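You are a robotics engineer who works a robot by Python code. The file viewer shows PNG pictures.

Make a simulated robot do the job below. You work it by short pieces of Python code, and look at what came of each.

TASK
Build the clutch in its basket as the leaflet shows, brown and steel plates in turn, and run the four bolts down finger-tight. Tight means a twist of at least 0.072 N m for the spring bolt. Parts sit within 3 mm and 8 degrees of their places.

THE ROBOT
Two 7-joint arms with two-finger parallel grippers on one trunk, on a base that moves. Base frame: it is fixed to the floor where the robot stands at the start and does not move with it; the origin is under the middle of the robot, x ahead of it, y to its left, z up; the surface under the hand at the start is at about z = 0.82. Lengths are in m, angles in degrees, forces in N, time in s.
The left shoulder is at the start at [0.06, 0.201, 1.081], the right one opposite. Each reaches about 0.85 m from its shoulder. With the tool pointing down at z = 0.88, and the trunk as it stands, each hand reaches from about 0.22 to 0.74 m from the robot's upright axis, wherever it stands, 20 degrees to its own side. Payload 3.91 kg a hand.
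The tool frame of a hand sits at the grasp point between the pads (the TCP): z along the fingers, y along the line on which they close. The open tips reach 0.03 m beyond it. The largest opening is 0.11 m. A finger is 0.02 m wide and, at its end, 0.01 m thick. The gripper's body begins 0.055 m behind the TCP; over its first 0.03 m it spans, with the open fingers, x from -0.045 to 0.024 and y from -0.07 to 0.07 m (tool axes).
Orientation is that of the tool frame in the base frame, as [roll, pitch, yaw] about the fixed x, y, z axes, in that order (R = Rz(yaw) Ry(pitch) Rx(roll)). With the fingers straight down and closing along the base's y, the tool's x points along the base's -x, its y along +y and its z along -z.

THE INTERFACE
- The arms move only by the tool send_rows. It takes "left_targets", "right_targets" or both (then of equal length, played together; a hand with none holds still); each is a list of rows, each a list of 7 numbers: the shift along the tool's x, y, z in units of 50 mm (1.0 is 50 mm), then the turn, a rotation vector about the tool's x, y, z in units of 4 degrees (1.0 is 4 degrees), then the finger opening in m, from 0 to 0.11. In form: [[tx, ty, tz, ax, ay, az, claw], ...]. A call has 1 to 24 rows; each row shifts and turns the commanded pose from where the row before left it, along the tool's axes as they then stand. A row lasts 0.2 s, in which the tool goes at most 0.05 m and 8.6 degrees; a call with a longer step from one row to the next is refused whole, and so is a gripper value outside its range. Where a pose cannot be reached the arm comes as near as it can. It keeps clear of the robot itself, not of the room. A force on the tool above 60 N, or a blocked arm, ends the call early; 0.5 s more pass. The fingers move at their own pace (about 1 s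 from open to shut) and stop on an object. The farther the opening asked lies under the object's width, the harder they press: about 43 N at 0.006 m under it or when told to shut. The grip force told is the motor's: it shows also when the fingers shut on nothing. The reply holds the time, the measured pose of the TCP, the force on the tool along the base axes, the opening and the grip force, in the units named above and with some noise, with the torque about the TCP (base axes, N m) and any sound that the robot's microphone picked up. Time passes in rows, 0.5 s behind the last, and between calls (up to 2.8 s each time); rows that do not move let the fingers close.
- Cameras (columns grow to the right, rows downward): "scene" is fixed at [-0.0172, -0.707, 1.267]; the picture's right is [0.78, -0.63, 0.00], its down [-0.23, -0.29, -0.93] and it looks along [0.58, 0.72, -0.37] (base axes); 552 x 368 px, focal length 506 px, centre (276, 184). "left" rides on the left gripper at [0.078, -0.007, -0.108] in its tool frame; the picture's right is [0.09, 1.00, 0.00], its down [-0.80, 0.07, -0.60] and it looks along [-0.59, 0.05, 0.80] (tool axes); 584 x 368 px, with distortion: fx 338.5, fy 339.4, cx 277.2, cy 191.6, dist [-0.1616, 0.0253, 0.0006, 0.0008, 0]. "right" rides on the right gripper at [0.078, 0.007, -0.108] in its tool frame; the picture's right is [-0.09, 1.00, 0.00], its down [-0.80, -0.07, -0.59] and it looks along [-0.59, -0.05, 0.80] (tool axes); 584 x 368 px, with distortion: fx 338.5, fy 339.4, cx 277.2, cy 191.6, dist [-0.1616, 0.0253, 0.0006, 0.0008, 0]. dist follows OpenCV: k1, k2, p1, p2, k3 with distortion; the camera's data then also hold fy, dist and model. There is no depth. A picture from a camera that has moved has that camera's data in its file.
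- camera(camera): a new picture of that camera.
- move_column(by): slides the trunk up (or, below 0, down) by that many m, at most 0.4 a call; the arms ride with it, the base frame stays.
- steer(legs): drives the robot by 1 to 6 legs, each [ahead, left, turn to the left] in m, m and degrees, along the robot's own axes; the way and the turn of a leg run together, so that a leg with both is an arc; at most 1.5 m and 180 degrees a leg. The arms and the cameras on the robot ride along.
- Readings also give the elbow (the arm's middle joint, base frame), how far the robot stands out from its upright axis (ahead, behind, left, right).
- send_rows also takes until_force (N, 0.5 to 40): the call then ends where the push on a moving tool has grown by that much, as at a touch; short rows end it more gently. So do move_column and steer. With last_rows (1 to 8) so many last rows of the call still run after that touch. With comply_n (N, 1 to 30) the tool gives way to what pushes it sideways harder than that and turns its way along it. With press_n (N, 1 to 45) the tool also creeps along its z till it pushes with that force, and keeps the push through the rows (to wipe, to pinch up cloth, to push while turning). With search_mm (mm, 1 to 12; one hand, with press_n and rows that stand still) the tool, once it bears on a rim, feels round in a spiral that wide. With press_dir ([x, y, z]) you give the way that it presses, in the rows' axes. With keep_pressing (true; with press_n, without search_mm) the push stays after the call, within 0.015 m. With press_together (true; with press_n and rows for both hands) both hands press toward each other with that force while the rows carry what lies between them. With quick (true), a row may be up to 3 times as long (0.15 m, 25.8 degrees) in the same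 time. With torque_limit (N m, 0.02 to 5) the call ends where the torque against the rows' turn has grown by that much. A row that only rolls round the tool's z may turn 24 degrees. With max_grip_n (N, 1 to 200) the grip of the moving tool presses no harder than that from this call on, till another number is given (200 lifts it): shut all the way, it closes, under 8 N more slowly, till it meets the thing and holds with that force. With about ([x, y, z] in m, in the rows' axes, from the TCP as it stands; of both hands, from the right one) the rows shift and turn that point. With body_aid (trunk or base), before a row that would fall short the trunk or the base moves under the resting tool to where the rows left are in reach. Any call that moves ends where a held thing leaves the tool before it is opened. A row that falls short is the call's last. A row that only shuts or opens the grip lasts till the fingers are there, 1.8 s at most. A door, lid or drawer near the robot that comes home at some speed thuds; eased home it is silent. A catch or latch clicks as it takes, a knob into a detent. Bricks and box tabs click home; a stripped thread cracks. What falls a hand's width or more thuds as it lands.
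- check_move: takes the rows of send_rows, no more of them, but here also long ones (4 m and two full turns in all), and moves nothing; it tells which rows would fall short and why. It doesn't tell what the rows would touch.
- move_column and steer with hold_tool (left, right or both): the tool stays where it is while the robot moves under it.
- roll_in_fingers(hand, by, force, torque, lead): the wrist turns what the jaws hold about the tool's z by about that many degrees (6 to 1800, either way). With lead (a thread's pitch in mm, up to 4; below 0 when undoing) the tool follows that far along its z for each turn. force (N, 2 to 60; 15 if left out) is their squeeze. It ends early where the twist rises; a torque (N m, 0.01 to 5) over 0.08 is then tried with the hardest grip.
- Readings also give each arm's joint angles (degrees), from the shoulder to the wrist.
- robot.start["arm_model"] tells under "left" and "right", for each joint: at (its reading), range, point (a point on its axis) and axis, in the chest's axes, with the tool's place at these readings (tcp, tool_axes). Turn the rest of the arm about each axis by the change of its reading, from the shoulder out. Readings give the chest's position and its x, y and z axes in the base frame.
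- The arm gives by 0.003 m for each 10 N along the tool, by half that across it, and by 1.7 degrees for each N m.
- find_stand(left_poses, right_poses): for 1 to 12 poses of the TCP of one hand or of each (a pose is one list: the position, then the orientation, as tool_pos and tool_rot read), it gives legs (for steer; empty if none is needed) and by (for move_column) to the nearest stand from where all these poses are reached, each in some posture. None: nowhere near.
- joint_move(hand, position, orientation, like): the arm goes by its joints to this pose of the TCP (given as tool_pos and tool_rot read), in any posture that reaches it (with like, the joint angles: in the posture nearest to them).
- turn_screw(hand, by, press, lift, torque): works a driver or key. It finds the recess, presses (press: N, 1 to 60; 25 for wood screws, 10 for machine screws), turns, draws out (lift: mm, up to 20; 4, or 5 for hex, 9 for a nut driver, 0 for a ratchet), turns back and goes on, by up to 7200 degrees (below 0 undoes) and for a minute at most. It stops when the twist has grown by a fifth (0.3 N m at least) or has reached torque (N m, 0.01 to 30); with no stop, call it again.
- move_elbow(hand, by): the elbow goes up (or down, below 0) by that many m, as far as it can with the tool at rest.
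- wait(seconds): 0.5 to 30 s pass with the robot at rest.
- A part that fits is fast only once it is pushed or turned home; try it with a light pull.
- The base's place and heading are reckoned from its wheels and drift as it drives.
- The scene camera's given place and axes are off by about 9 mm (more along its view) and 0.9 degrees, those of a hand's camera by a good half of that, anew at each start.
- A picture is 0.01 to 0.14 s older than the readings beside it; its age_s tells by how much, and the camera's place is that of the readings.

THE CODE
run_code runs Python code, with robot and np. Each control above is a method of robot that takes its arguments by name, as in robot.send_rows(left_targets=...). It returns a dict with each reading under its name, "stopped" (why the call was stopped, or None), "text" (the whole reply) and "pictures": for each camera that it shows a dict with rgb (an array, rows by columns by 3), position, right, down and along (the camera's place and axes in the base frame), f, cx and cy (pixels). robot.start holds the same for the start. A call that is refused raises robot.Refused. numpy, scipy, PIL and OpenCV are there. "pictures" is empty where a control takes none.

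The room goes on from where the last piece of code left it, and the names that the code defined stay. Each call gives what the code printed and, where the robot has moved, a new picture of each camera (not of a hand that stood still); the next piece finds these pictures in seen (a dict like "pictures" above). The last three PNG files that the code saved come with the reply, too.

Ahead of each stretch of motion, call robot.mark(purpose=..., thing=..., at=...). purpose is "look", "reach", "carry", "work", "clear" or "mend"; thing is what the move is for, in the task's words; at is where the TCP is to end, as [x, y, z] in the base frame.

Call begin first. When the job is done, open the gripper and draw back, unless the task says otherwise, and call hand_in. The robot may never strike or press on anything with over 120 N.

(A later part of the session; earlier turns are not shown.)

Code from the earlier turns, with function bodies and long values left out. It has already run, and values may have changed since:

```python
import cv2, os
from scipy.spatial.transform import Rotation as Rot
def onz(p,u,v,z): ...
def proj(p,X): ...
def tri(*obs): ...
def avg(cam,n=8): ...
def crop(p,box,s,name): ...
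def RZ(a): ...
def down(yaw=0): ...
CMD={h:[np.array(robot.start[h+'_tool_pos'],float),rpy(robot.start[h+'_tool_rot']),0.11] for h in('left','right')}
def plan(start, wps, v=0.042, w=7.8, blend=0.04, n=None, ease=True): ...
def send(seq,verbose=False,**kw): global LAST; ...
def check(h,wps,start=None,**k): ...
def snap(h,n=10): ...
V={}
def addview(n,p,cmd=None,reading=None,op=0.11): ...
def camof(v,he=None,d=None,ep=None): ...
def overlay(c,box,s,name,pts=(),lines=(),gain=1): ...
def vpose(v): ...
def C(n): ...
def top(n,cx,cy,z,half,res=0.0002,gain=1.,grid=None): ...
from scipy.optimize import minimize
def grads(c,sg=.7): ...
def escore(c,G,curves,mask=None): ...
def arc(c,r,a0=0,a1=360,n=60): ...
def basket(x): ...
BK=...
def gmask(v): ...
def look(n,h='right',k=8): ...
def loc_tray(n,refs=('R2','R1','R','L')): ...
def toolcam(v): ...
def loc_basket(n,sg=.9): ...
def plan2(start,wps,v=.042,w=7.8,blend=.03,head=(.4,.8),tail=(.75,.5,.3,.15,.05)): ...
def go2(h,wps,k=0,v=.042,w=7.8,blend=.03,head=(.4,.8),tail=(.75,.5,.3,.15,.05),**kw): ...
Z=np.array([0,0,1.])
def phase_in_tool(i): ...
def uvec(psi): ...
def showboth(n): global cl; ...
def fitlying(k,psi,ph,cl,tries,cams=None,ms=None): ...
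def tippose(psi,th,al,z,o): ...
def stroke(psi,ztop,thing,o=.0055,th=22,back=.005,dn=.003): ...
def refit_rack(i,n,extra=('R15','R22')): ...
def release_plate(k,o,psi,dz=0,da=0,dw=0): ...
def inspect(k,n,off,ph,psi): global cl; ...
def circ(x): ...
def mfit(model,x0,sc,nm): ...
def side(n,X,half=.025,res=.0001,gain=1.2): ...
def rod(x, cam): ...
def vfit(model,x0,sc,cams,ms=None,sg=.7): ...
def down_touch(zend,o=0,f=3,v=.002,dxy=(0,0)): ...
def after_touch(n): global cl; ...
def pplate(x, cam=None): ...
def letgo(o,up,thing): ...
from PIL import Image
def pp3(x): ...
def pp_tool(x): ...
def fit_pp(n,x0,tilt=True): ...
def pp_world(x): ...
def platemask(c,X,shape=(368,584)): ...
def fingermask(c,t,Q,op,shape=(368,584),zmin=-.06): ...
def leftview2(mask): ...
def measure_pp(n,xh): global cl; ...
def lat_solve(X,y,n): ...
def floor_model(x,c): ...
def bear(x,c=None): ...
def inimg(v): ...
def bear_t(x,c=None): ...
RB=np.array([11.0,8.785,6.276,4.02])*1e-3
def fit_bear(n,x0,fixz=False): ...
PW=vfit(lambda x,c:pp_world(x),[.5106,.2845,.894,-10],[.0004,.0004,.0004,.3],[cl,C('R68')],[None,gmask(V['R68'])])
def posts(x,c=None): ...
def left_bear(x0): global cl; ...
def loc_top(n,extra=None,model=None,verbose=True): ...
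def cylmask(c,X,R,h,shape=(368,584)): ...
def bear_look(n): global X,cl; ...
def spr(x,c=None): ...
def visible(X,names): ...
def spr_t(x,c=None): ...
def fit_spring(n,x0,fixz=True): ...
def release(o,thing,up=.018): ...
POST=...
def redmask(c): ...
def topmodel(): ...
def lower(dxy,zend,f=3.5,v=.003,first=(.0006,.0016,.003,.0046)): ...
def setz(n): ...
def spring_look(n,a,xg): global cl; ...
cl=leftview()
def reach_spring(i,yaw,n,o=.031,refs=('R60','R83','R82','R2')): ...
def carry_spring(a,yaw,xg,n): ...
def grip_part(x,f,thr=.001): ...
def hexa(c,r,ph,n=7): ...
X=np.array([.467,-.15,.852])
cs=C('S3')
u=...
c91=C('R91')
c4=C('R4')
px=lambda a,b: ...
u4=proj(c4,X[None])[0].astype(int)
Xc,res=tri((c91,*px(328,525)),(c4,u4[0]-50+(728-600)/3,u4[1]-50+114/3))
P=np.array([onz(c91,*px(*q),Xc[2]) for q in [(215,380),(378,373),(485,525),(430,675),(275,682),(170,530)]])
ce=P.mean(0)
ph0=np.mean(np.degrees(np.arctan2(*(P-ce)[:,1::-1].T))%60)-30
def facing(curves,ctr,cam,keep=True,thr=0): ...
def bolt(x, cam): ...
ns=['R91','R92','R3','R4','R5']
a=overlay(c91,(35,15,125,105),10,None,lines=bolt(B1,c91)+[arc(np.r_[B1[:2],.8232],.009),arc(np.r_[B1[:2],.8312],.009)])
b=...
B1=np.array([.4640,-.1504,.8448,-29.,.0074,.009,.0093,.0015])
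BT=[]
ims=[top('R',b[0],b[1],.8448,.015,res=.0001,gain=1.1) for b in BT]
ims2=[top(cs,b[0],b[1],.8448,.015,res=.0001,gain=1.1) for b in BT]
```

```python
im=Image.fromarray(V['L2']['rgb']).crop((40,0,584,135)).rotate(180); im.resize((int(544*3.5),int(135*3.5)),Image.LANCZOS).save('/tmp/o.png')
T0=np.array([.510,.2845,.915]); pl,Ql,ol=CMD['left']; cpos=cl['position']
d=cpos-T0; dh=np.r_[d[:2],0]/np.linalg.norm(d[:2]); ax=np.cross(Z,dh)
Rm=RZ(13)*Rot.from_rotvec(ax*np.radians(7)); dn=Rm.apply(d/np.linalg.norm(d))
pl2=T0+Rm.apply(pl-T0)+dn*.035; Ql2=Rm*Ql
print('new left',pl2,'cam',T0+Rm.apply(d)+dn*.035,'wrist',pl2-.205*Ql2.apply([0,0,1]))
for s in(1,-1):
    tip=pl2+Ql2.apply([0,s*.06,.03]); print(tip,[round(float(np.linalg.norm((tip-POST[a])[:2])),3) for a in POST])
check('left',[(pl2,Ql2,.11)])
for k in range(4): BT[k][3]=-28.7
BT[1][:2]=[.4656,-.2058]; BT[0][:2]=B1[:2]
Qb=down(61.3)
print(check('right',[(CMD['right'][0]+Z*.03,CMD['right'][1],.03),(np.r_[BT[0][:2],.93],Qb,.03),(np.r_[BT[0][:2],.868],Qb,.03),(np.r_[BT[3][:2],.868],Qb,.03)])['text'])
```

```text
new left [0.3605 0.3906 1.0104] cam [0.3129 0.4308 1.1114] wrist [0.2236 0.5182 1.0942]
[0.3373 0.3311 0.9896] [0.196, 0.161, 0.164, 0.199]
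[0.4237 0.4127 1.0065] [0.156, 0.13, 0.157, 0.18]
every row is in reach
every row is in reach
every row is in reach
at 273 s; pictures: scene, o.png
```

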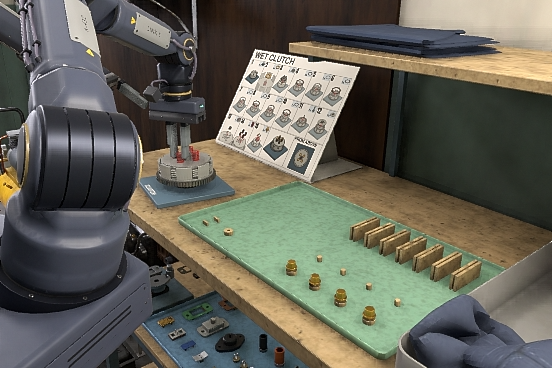

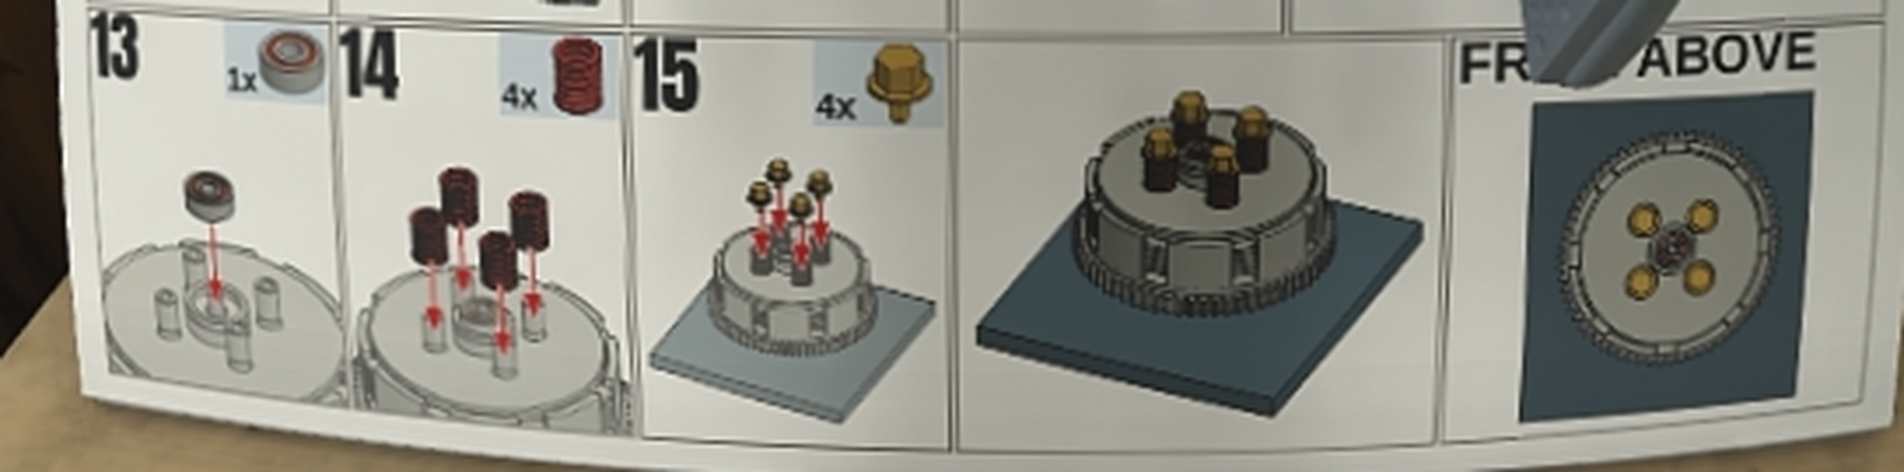

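```python
OFF=np.array([.0016,.0007,0]); HT=.8448
def bolt_t(x,cam,full=True):   # head top centre in tool frame (x,y,z), phase
    tcw=dict(cam); F=np.diag([1,-1,-1.])
    cw=dict(position=F@cam['position'])
    cs_=bolt([x[0],-x[1],-x[2],x[3],B1[4],B1[5],B1[6],0],cw)
    return [cu@F for cu in cs_]
def fit_bolt(n,x0,fixz=True,rng=.003,phr=(0,)):
    v=V[n]; tc=toolcam(v); m=gmask(v); G=grads(v,.9)
    best=max(([x0[0]+a,x0[1]+b,x0[2],x0[3]+q] for a in np.arange(-rng,rng+1e-4,.0005) for b in np.arange(-rng,rng+1e-4,.0005) for q in phr),key=lambda x:escore(tc,G,bolt_t(np.array(x),tc),m))
    x=vfit(bolt_t,best,[.0003,.0003,0 if fixz else .0006,1.5],[tc],[m]); print('bolt head in tool mm',np.round(x[:3]*1e3,2),'phase',x[3].round(1))
    overlay(tc,(230,95,330,180),10,'/tmp/o.png',lines=bolt_t(x,tc)); return x
def reach_bolt(i,n,yaw=121.3,o=.027,left=None,refs=('R2','R91','R3','R4','R5','R')):
    p,Q=CMD['right'][:2]; Qs=down(yaw); pg=np.r_[BT[i][:2],HT+.0235]-OFF
    d=pg-p; d[2]=0; d/=np.linalg.norm(d)
    robot.mark(purpose='reach',thing='bolt',at=list(pg))
    wps=[(np.r_[p[:2]+d[:2]*.06,max(0.966,p[2]+.004)],Q*Rot.from_rotvec((Q.inv()*Qs).as_rotvec()*.14),o),(pg+Z*.058,Qs,o),(pg,Qs,o)]
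    seq={'right':plan2(CMD['right'],wps,.04,7.8,.025,(.35,.75),(.7,.45,.3,.2,.1,.04))}
    if left is not None: seq['left']=plan(CMD['left'],[left],n=8)
    r=send(seq)
    look(n); loc_tray(n,refs=refs); t,Q=vpose(V[n]); return fit_bolt(n,[0,0,t[2]-HT,30],phr=(-10,0,10))
r=release(.027,'spring')
if not r['stopped']:
    xs=reach_bolt(0,'R96',left=(pl2,Ql2,.11))
```

```text
right t 275.0 pos [0.4878 0.2722 0.9549] err mm [0.7 2.4 1.2] rot err [-0.  -0.1 -0. ] F [0.6, 0.4, 0.5] T [-0.01, 0.03, 0.01] open 0.0274 grip 0.0 q [-51.1, 72.1, -62.3, 68.9, 41.0, 70.2, -6.8] stopped None
["right joints allow a turn about the tool's z of: [190.0, -210.0]", 'stops so far: 1']
right t 279.7 pos [ 0.4651 -0.1508  0.8693] err mm [2.7 0.3 1. ] rot err [-0.1  0.  -0.1] F [0.1, 0.0, -0.2] T [0.03, 0.01, 0.02] open 0.0274 grip 0.1 q [-7.5, 31.0, -46.1, 123.3, 12.0, 23.4, -133.5] stopped None
left t 279.7 pos [0.3593 0.3914 1.0113] err mm [-1.2  0.8  0.9] rot err [-0.1  0.3 -0.6] F [-1.0, 0.4, 0.4] T [-0.03, 0.0, 0.0] open 0.11 grip 0.0 q [23.6, 34.3, 8.8, 100.5, 53.3, 55.8, 42.4] stopped None
["left joints allow a turn about the tool's z of: [300.0, -140.0]", "right joints allow a turn about the tool's z of: [360.0, -100.0]", 'stops so far: 1']
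R96 55 res 0.55 pose [ 0.4646 -0.1517  0.8685] -cmd mm [ 2.2 -0.6  0.2] rot-cmd [-0.11  0.12  0.07]
bolt head in tool mm [-0.99 -0.26 23.72] phase 26.0
at 280 s; pictures: scene, right, left, o.png
```

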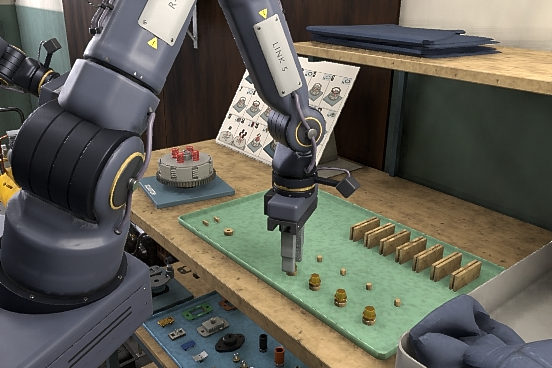

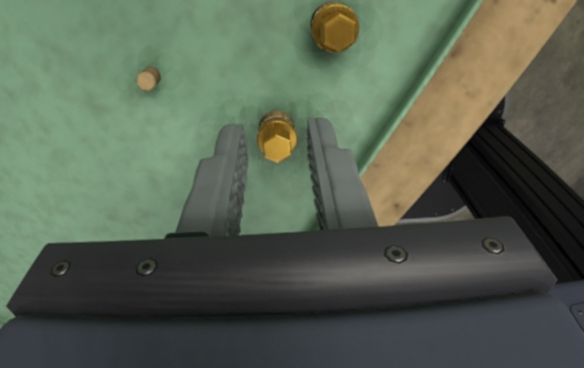

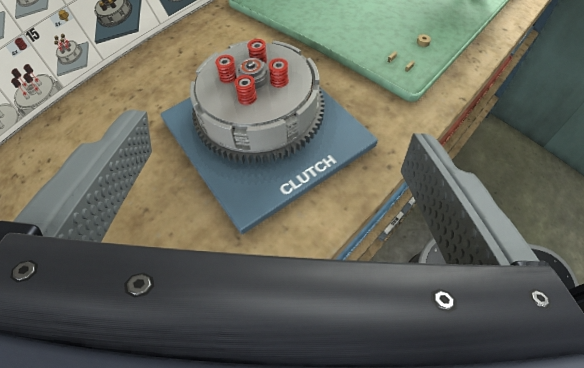

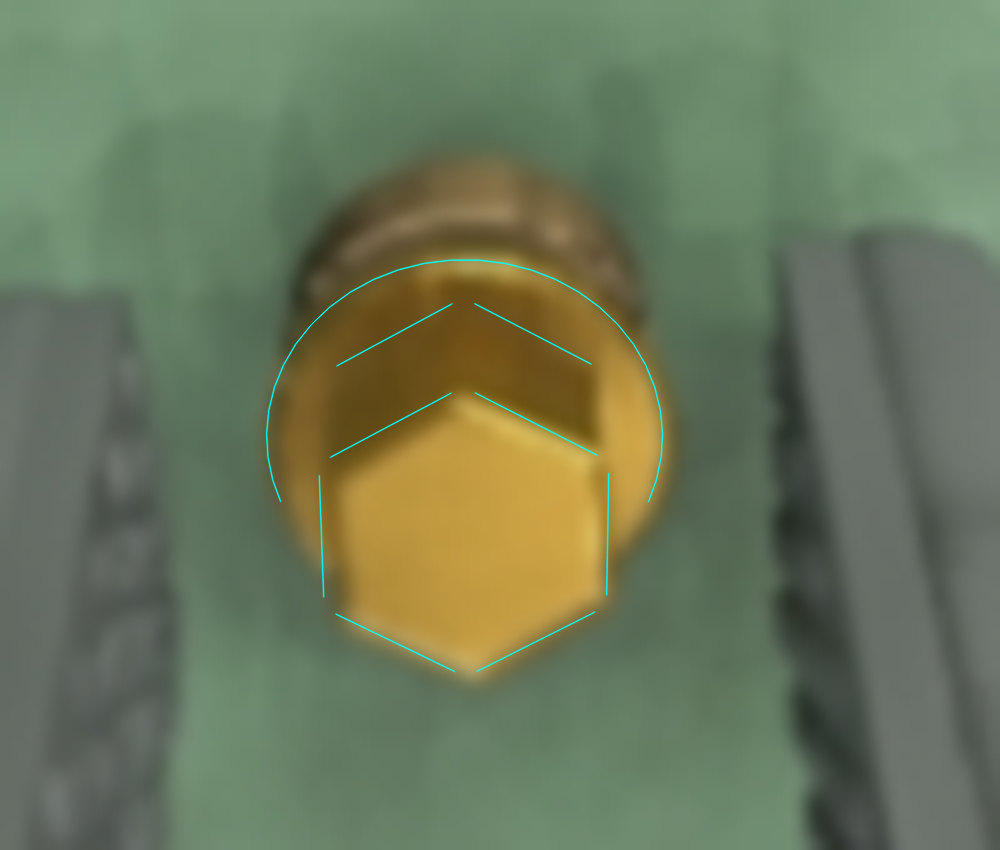

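```python
look('L6','left'); v=V['L6']; G=grads(v,.7)
def postholes(skip=()): return [arc(POST[a],r,n=20) for a in POST if a not in skip for r in(.0027,)]
def sprtops(skip=()): return [arc(np.r_[POST[a][:2],.9134],r,n=24) for a in POST if a not in skip for r in(.0085,)]
cs_=basket(BK)+postholes()+bear_t(np.r_[PW[:2],.9094,RB])[1:3]
def dd(z): return np.r_[z[:3]*.001,z[3:]*.003]
f=lambda z:-escore(camof(v,d=dd(z)),G,cs_)+1.5*z[:3]@z[:3]+1.5*z[3:]@z[3:]
best=np.array(min(([a,b,c_,0,0,0] for a in np.arange(-3,3.1,1) for b in np.arange(-3,3.1,1) for c_ in(-2,0,2)),key=lambda z:f(np.array(z))))
for _ in range(2):
    s=minimize(f,best,method='Nelder-Mead',options=dict(initial_simplex=best+np.vstack([np.zeros(6),np.eye(6)*.7]),xatol=.01,fatol=.01,maxfev=3000)); best=s.x
v['d']=dd(s.x); print(s.x); V['L5old']=V['L5']; V['L5']=v; V['LV']=dict(v); cl=C('L6')
overlay(cl,(180,20,340,140),8,'/tmp/l.png',lines=cs_+sprtops())
c=C('R96'); x=vfit(bolt,BT[1],[.0005,.0005,0,2,0,0,0,0],[c]); print('bolt 2',x[:4]); BT[1]=x
r=grip_part(xs[:3],22); look('R97'); xg=fit_bolt('R97',[xs[0],0,xs[2],30])
```

```text
[ 0.1907 -1.0866 -0.6723  0.6462 -1.4196  0.7821]
bolt 2 [  0.4655  -0.206    0.8448 -26.3384]
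right t 281.4 pos [ 0.4651 -0.1507  0.8694] err mm [2.7 0.4 1.1] rot err [ 0.1  0.1 -0.1] F [-0.3, 0.6, 1.7] T [0.04, -0.01, 0.02] open 0.0117 grip 19.3 q [-7.1, 30.9, -45.8, 123.2, 12.1, 23.5, -133.7] stopped None
["right joints allow a turn about the tool's z of: [360.0, -100.0]", 'stops so far: 1']
bolt head in tool mm [-0.13 -1.24 23.72] phase 31.4
at 281 s; pictures: scene, right, l.png, o.png
```

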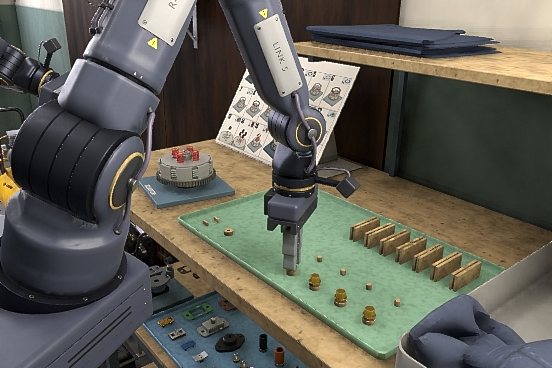

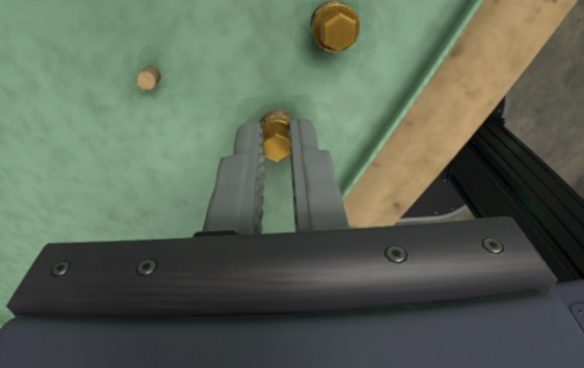

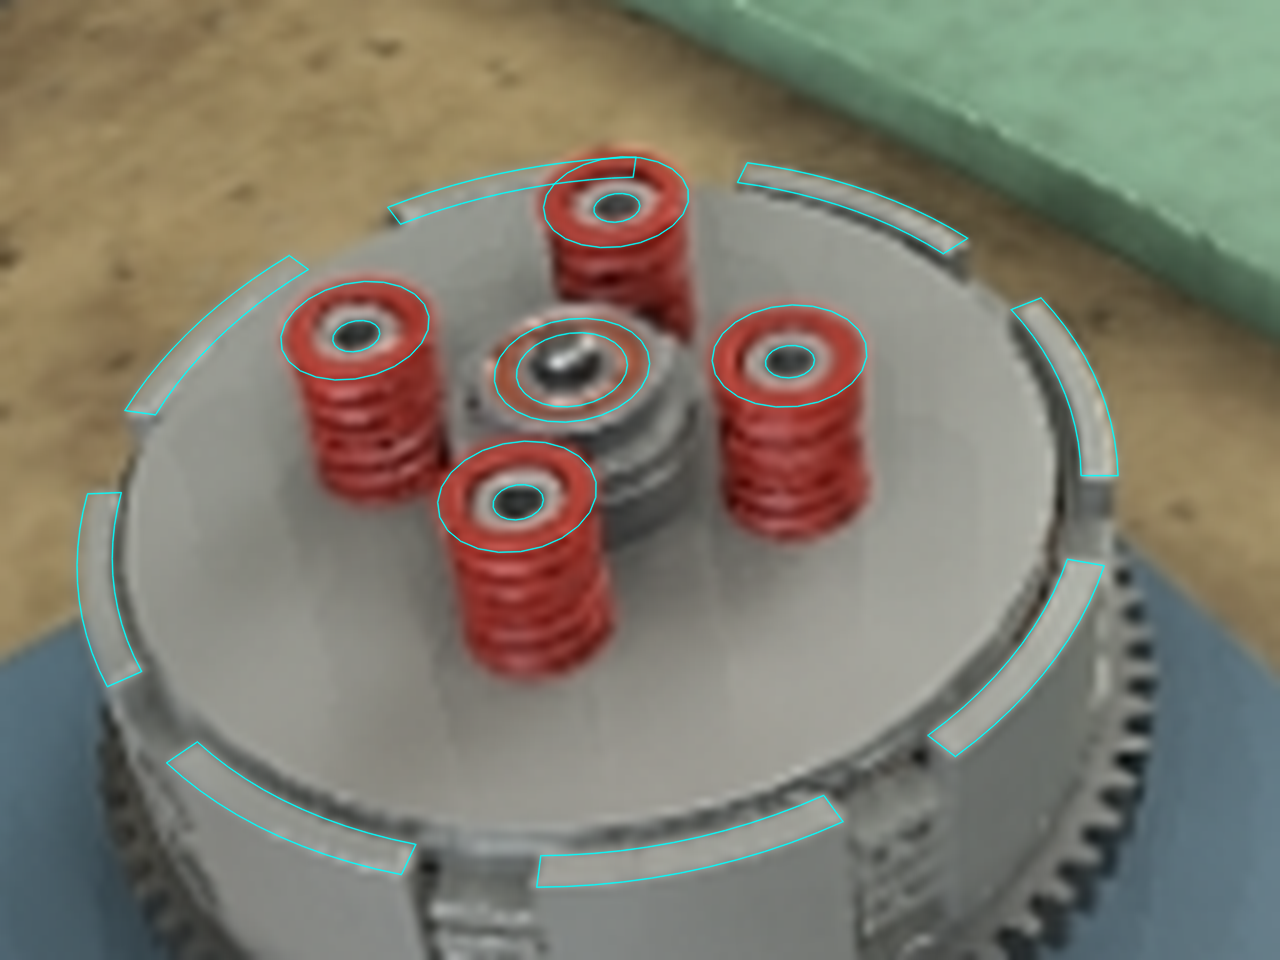

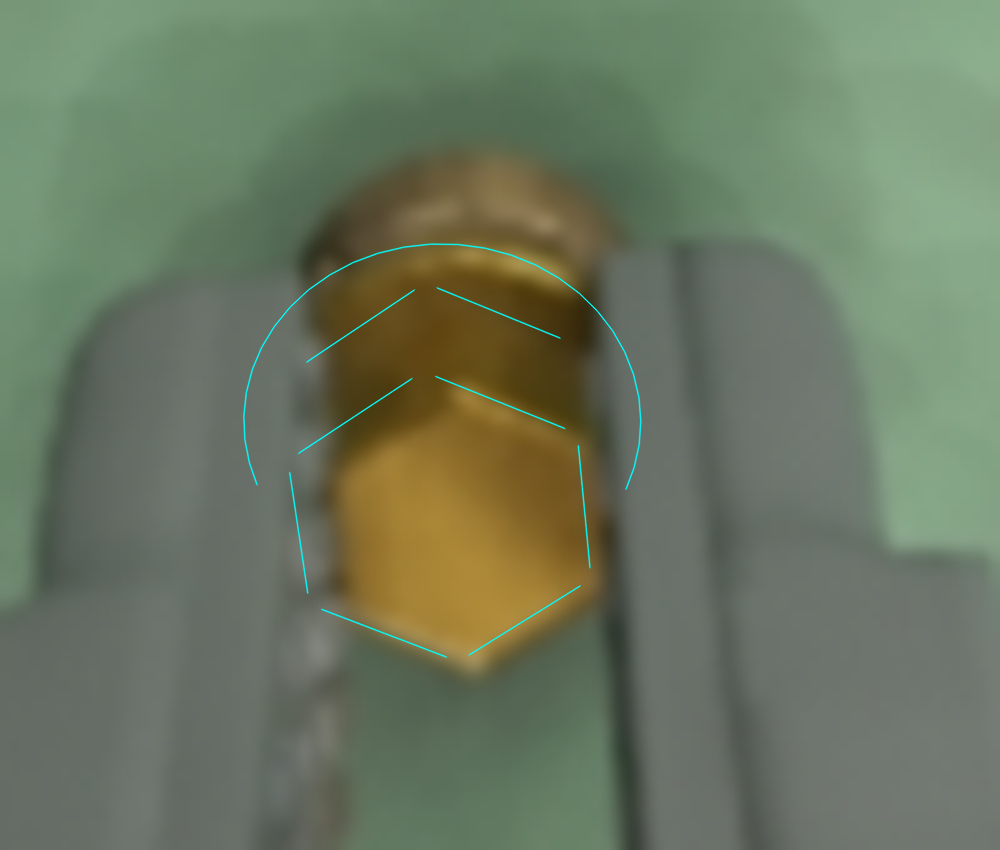

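```python
xg=np.array([-.00095,0,.0237,30]); LB=.0216
def goldmask(c):
    im=c['rgb'].astype(float); g=(im[...,0]>1.9*im[...,2])&(im[...,1]>1.45*im[...,2])&(im[...,0]>40)
    return (cv2.dilate(g.astype(np.uint8),np.ones((5,5),np.uint8))==0).astype(np.uint8)
DONE=[]
def topmodel(): return postholes(DONE)+[arc(POST[a],.005,n=20) for a in POST if a not in DONE]+pp_world(PW)[:1]+bear_t(np.r_[PW[:2],.9094,RB])
def bolt_side(X,Q,cam):
    zt=Q.apply([0,0,1]); d=cam['position']-X; az=np.degrees(np.arctan2(d[1],d[0])); s=np.array([-np.sin(np.radians(az)),np.cos(np.radians(az)),0])
    return [arc(X+zt*LB,.0025,az-90,az+90,12),arc(X+zt*.0112,.0093,az-90,az+90,24)]+[np.array([X+zt*z+s*k*.0025 for z in np.linspace(.017,LB,6)]) for k in(1,-1)]
def bolt_look(n,a,xg):
    global cl
    look(n); loc_basket(n); t,Q=vpose(V[n]); X=t+Q.apply(xg[:3])
    loc_top(n,cylmask(C(n),X,.0105,.013)); t,Q=vpose(V[n]); X=t+Q.apply(xg[:3]); B=t+Q.apply(xg[:3]+[0,0,LB])
    tc=toolcam(V[n]); a1=overlay(tc,(235,85,325,175),10,None,lines=bolt_t(xg,tc))
    ml=fingermask(cl,t,Q,V[n]['op']); cl=leftview2(ml)
    print('bolt tip - post mm',np.round((B-POST[a])*1e3,2))
    u=proj(cl,POST[a][None])[0].astype(int); box=(u[0]-25,u[1]-38,u[0]+25,u[1]+22)
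    a2=overlay(cl,box,15,None,lines=bolt_side(X,Q,cl)+[arc(POST[a],.0027)])
    Image.fromarray(np.hstack([a1,a2])).save('/tmp/o.png'); crop(cl,box,15,'/tmp/l.png')
    return B-POST[a]
def carry_bolt(a,xg,n,yaw=121.3):
    p,Q=CMD['right'][:2]; Qs=down(yaw)
    pb=POST[a]+Z*(.0035+LB+xg[2])-Qs.apply([xg[0],xg[1],0])-OFF
    d=pb-p; d[2]=0; d/=np.linalg.norm(d)
    robot.mark(purpose='carry',thing='bolt',at=list(pb))
    wps=[(p+Z*.055,Q,0),(np.r_[pb[:2]-d[:2]*.11,0.980],Qs,0),(pb+Z*.019,Qs,0),(pb,Qs,0)]
    r=go2('right',wps,k=1,v=.04,blend=.022,head=(.08,.22,.45,.75),tail=(.75,.5,.33,.2,.1,.04))
    return bolt_look(n,a,xg)
OFF=np.array([.0019,.0003,0])
e=carry_bolt(35,xg,'R98')
```

```text
right t 286.7 pos [0.5337 0.2985 0.9629] err mm [4.6 0.9 1.6] rot err [-0.   0.  -0.1] F [-0.3, 0.8, -0.1] T [0.0, 0.0, -0.01] open 0.0117 grip 18.9 q [-36.5, 69.4, -41.3, 51.0, 20.0, 73.5, -80.8] stopped None
["right joints allow a turn about the tool's z of: [270.0, -100.0]", 'stops so far: 1']
R98 pose [0.5336 0.2984 0.9618] -cmd mm [4.5 0.8 0.5] rot-cmd [-0.03  0.21 -0.13]
R98 pose [0.5334 0.2982 0.9618] -cmd mm [4.3 0.7 0.5]
left d mm [-0.3   0.72 -0.03]
bolt tip - post mm [2.22 0.34 4.04]
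at 287 s; pictures: scene, right, o.png, l.png
```

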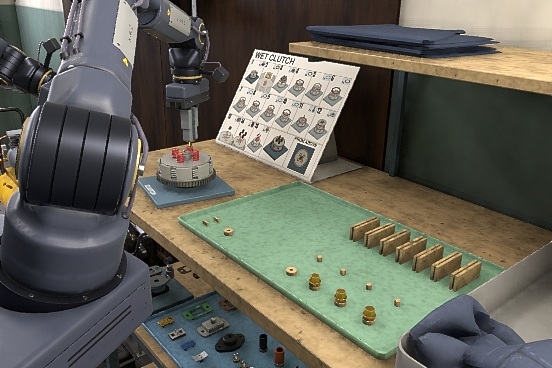

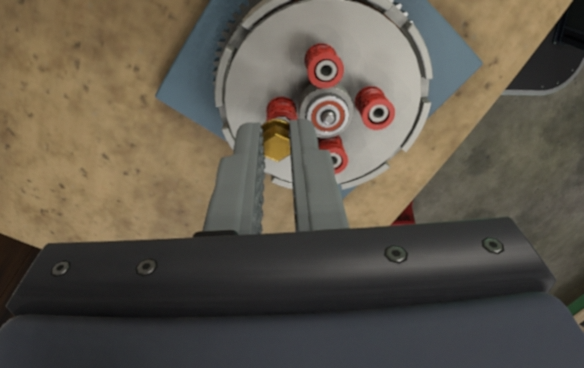

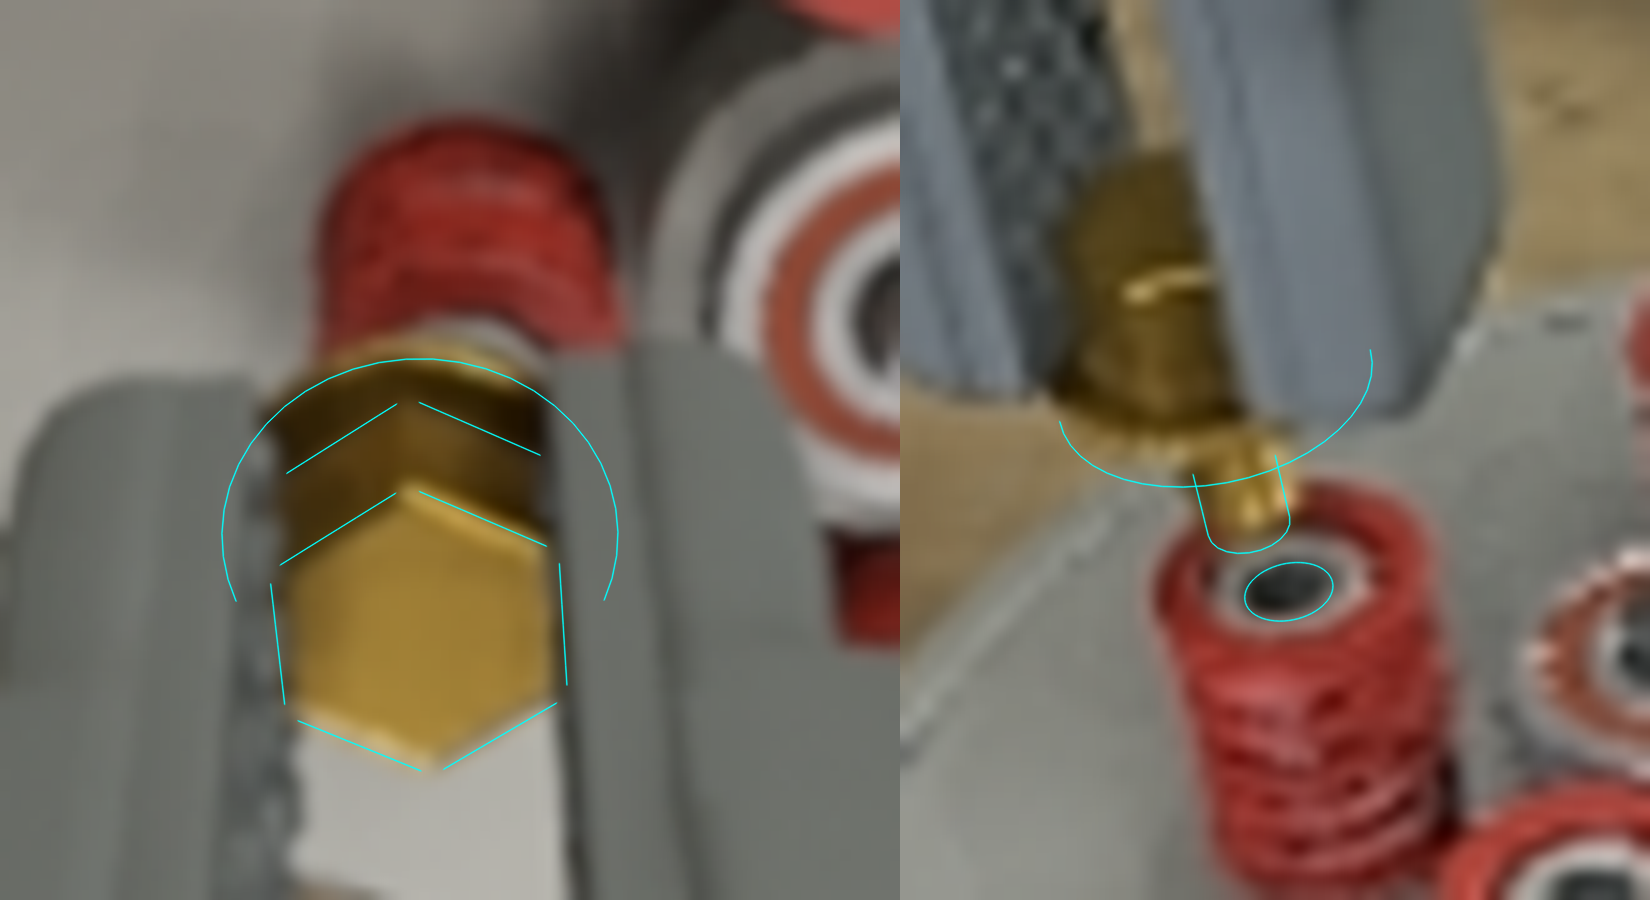

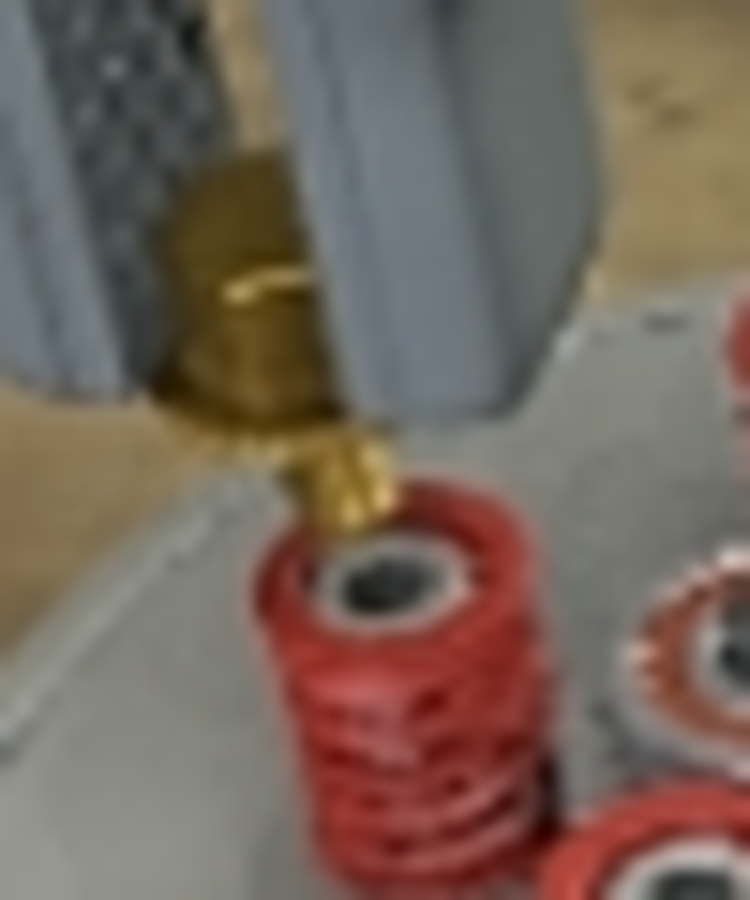

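```python
xg=np.array([-.0004,0,.0231,30])
p,Q=CMD['right'][:2]; p1=p+[-.0016,0,-.0022]
r=send({'right':[(p+(p1-p)*.6,Q,0),(p1,Q,0)]})
e=bolt_look('R99',35,xg)
```

```text
right t 287.4 pos [0.5305 0.2988 0.9608] err mm [3.  1.2 1.7] rot err [-0.1  0.1 -0.1] F [-0.3, 0.6, -0.3] T [-0.01, -0.01, 0.01] open 0.0117 grip 19.2 q [-36.9, 69.4, -41.3, 51.7, 20.0, 73.0, -80.7] stopped None
["right joints allow a turn about the tool's z of: [270.0, -100.0]", 'stops so far: 1']
R99 pose [0.5309 0.2985 0.9598] -cmd mm [3.4 0.9 0.7] rot-cmd [-0.08  0.18 -0.13]
R99 pose [0.5307 0.2983 0.9599] -cmd mm [3.2 0.8 0.8]
left d mm [-0.36  0.77 -0.05]
bolt tip - post mm [-0.11 -0.07  2.73]
at 287 s; pictures: scene, o.png, l.png
```

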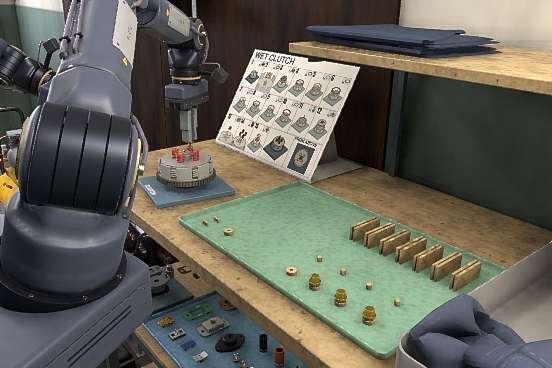

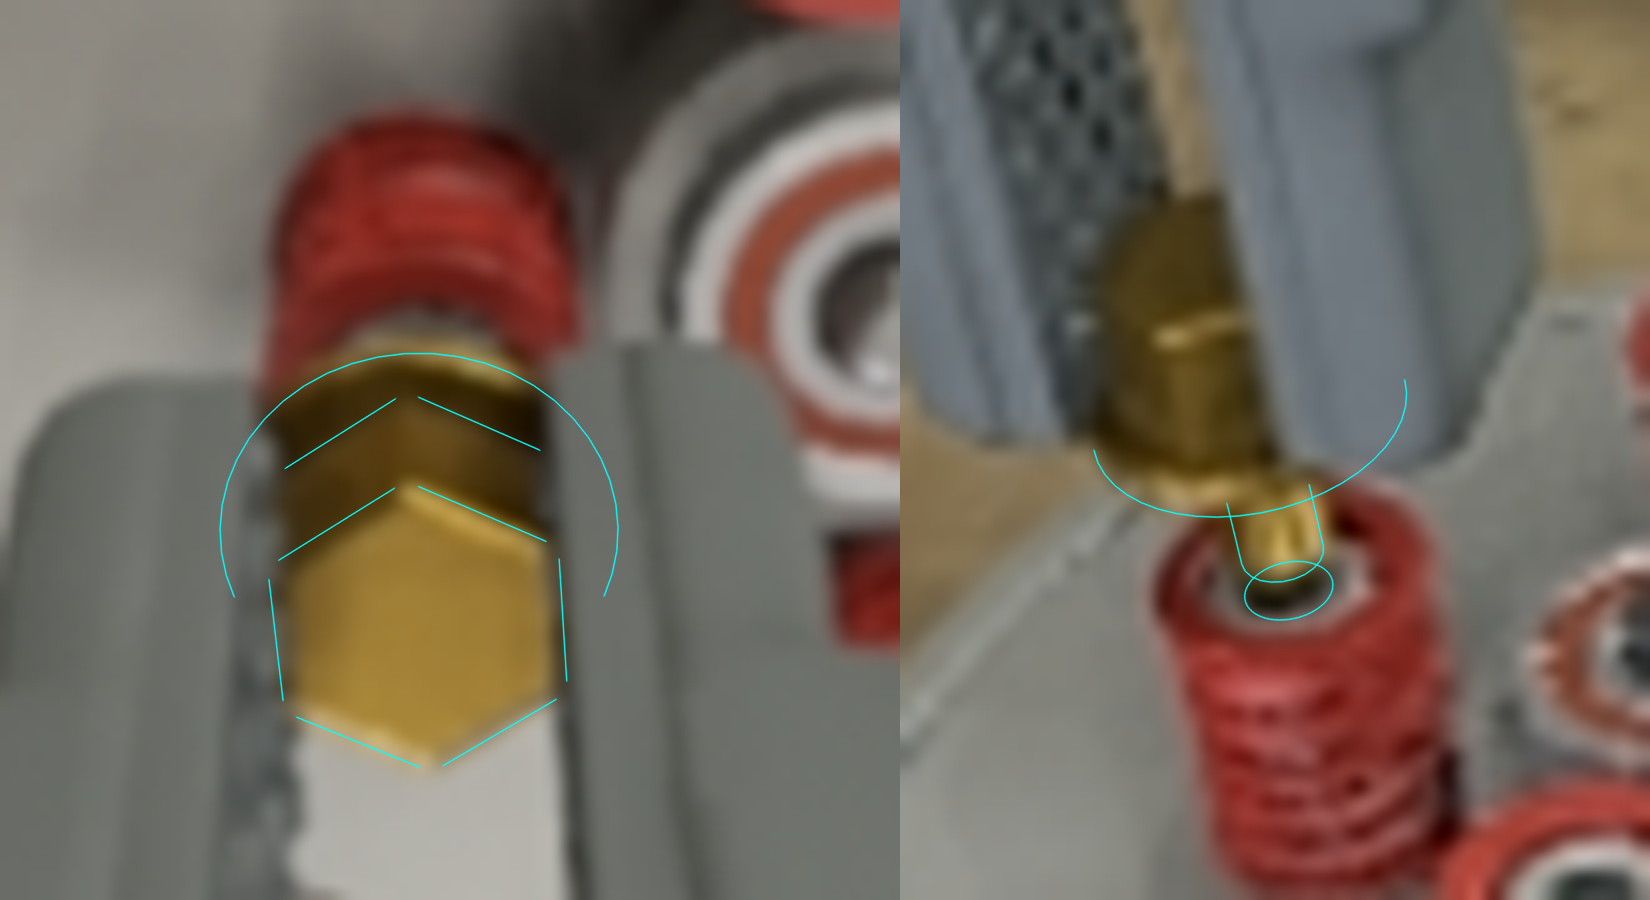

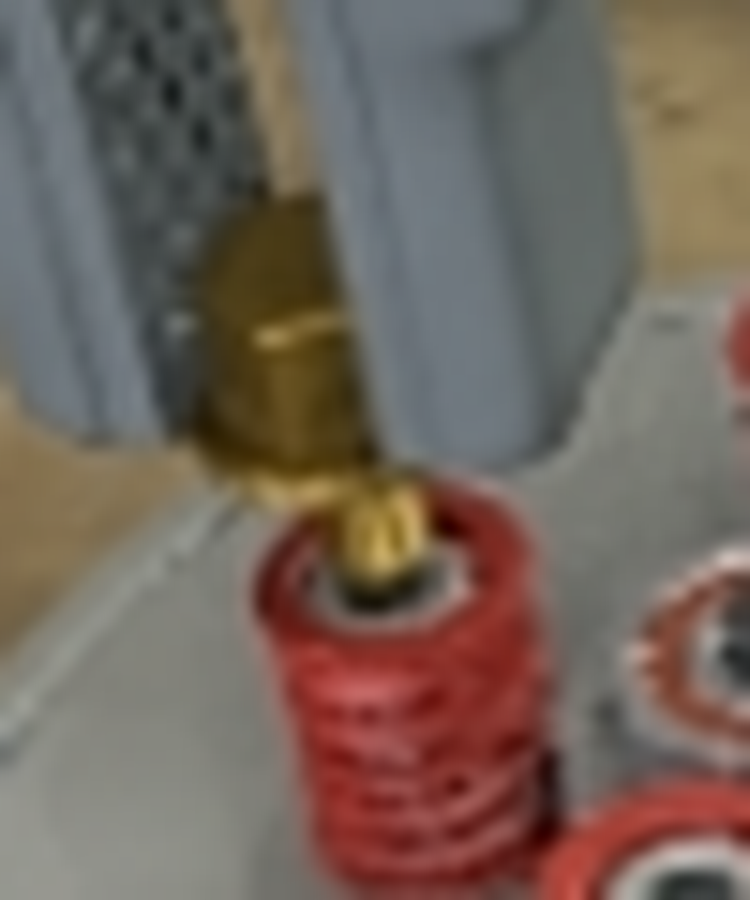

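```python
r=lower(np.array([.0005,.0001]),0.9445,f=3,v=.0015,first=(.0006,.0018,.003,.0042))
e=bolt_look('R100',35,xg); setz('R100')
```

```text
right t 289.5 pos [0.5315 0.2972 0.9538] err mm [ 3.5 -0.5  9.3] rot err [ 0.1  0.1 -0. ] F [0.6, 0.3, -0.7] T [-0.02, -0.02, 0.02] open 0.0117 grip 19.2 q [-36.7, 69.7, -40.9, 52.5, 20.0, 71.7, -80.9] stopped stopped in row 8 (right hand): the force on the tool changed by as much as was asked; the commanded pose now lies on the row's line, as far along as the tool got
["right joints allow a turn about the tool's z of: [270.0, -100.0]", 'stops so far: 1', "stopped in row 8 (right hand): the force on the tool changed by as much as was asked; the commanded pose now lies on the row's line, as far along as the tool got"]
R100 pose [0.5311 0.298  0.9517] -cmd mm [3.1 0.3 7.2] rot-cmd [ 0.05  0.17 -0.05]
R100 pose [0.531  0.298  0.9521] -cmd mm [3.  0.3 7.6]
left d mm [-0.3   0.85 -0.19]
bolt tip - post mm [ 0.17 -0.31 -5.13]
at 289 s; pictures: scene, right, o.png, l.png
```

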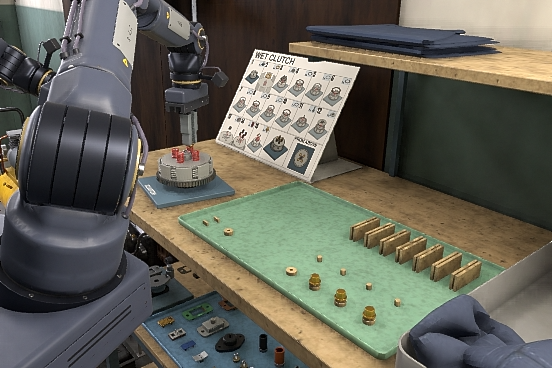

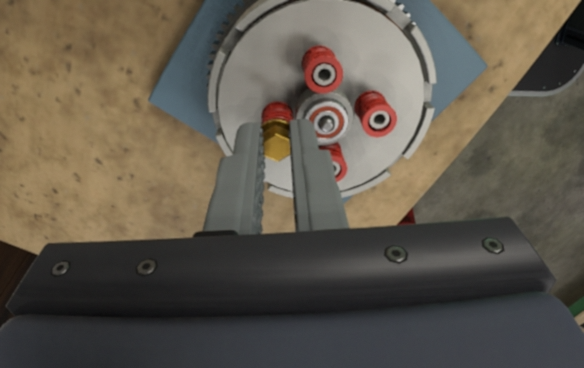

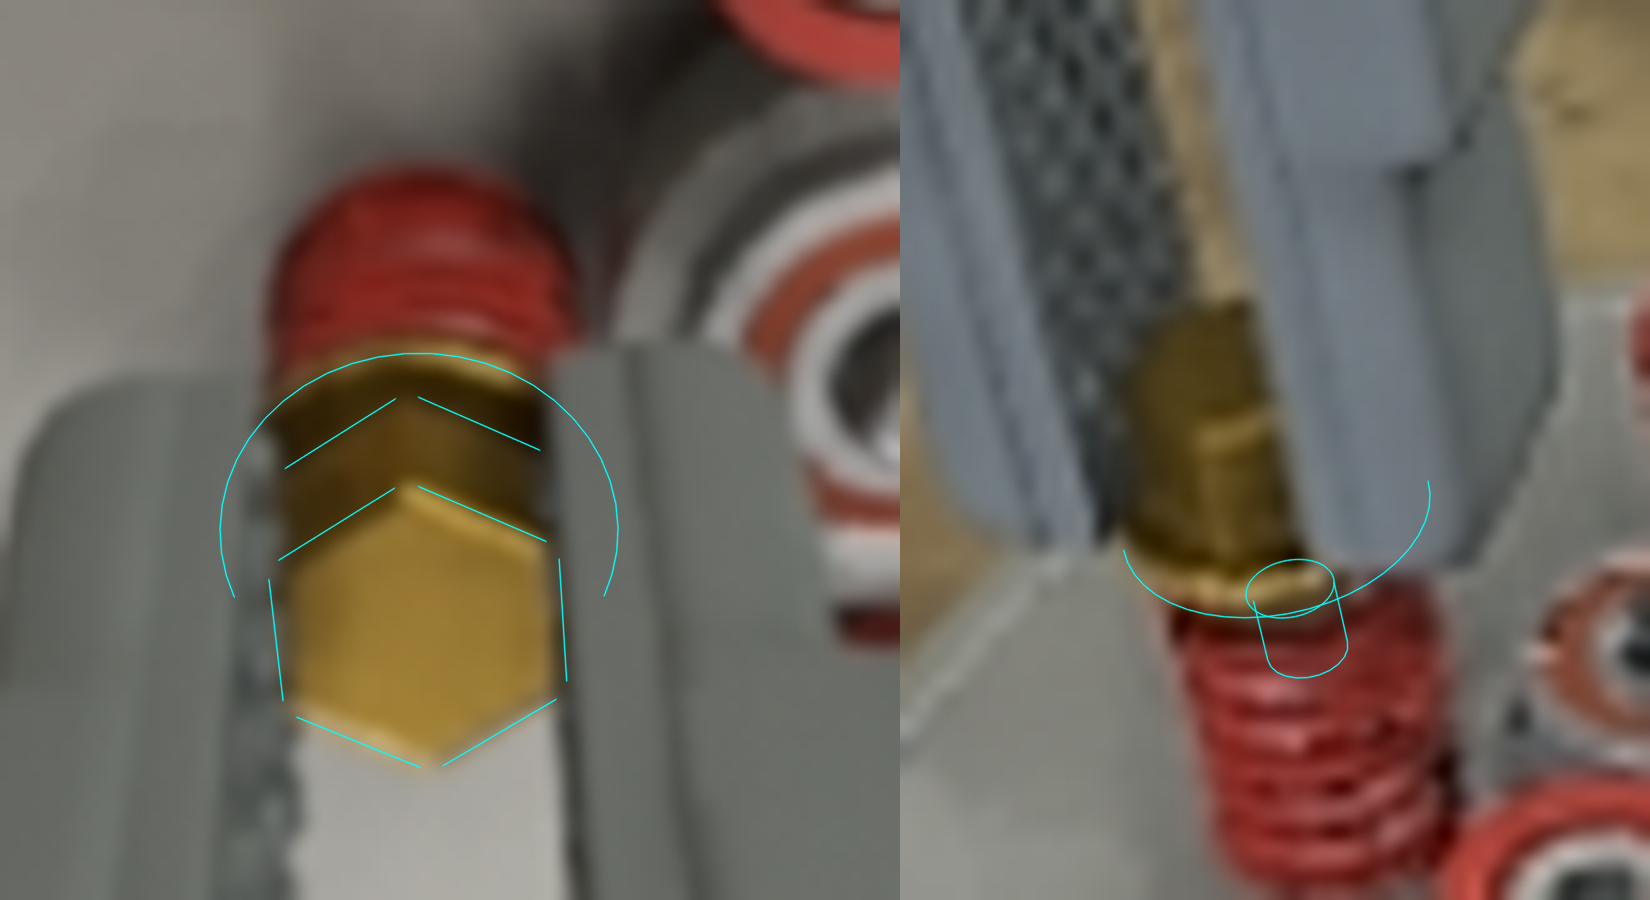

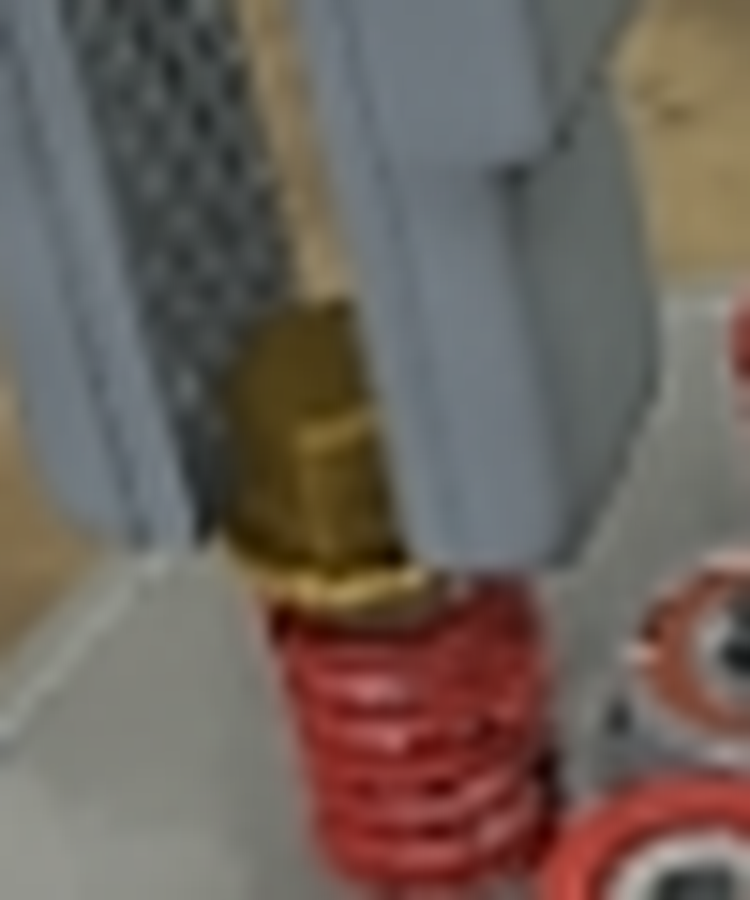

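```python
robot.mark(purpose='work',thing='bolt',at=[POST[35][0],POST[35][1],0.9475])
r=robot.roll_in_fingers(hand='right',by=720,force=15,torque=0.1,lead=1.0); LAST=r
print(r['text'])
def bolt_state(n,a,z0):
    global cl
    LAST['stopped']=LAST.get('stopped') ; p=snap('right',8); addview(n,p,None,LAST['right_tool_pos'],LAST['right_opening'])
    loc_basket(n); t,Q=vpose(V[n]); m=goldmask(V[n]); loc_top(n,m); t,Q=vpose(V[n]); c=C(n); m=gmask(V[n]); G=grads(c,.8)
    mod=lambda x,c:bolt(np.r_[x,B1[4:7],0],c)
    best=max(([*POST[a][:2],z,ph] for z in np.arange(.921,.931,.0005) for ph in range(0,60,6)),key=lambda x:escore(c,G,mod(np.array(x),c),m))
    x=vfit(mod,best,[0,0,.0004,2],[c],[m])
    cl=leftview2(fingermask(cl,t,Q,V[n]['op']))
    print('head top z',x[2].round(4),'phase',(x[3]%60).round(1),'tool',np.round(t,4),'yaw',round(Q.as_euler('xyz',degrees=True)[2]+180,1),'tool-post mm',np.round((t-POST[a])[:2]*1e3,1),'tips above flange mm',round((t[2]-.03-x[2]+.009)*1e3,1))
    u=proj(c,x[None,:3])[0].astype(int); a1=overlay(c,(u[0]-45,u[1]-55,u[0]+45,u[1]+35),10,None,lines=mod(x,c))
    u=proj(cl,POST[a][None])[0].astype(int); box=(u[0]-25,u[1]-38,u[0]+25,u[1]+22)
    a2=overlay(cl,box,15,None,lines=mod(x,cl)); Image.fromarray(np.hstack([a1,a2])).save('/tmp/o.png'); crop(cl,box,15,'/tmp/l.png')
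    return x
x=bolt_state('R101',35,.927)
```

```text
t: 326.7
left_tool_pos: [0.3589, 0.3909, 1.0126]
left_tool_rot: [-161.7, -64.3, -63.9]
left_force: [0.6, -0.6, 0.4]
left_mean force: [-0.21, 0.15, 0.05]
left_wrist_torque: [0.0, -0.01, 0.04]
left_opening: 0.11
left_grasp_force: 0.1
left_joint angles: [23.6, 34.1, 8.9, 100.6, 53.3, 55.8, 42.4]
left_elbow: [0.0161, 0.4365, 1.316]
right_tool_pos: [0.5309, 0.2985, 0.9502]
right_tool_rot: [-179.9, 0.0, 120.9]
right_force: [-0.1, 0.6, 0.2]
right_mean force: [-0.3, 0.05, 0.0]
right_wrist_torque: [0.01, 0.02, -0.03]
right_opening: 0.0195
right_grasp_force: 0.0
right_joint angles: [-35.3, 68.8, -36.9, 52.4, 15.9, 71.1, 101.4]
right_elbow: [0.3105, 0.0968, 1.2577]
trunk travel left (down, up): [-0.526, 0.064]
robot x, y, heading: [0.0044, 0.0002, 30.3]
stands out: [0.665, 0.287, 0.438, 0.297]
chest position: [0.0007, 0.0017, 1.0804]
chest axes: [[0.8632, 0.5049, -0.0025], [-0.5049, 0.8632, -0.001], [0.0016, 0.0021, 1.0]]
stops so far: 1
fingers rolled: 720.0
strokes: 5
R101 pose [0.5309 0.2988 0.9491] -cmd mm [ 2.9  1.2 -3. ] rot-cmd [  0.14   0.05 179.49]
R101 pose [0.5307 0.2988 0.9491] -cmd mm [ 2.7  1.1 -3. ]
left d mm [-0.23  0.71 -0.25]
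head top z 0.9273 phase 42.6 tool [0.5307 0.2988 0.9491] yaw 300.8 tool-post mm [0.2 0.1] tips above flange mm 0.7
at 327 s; pictures: scene, right, o.png, l.png
```

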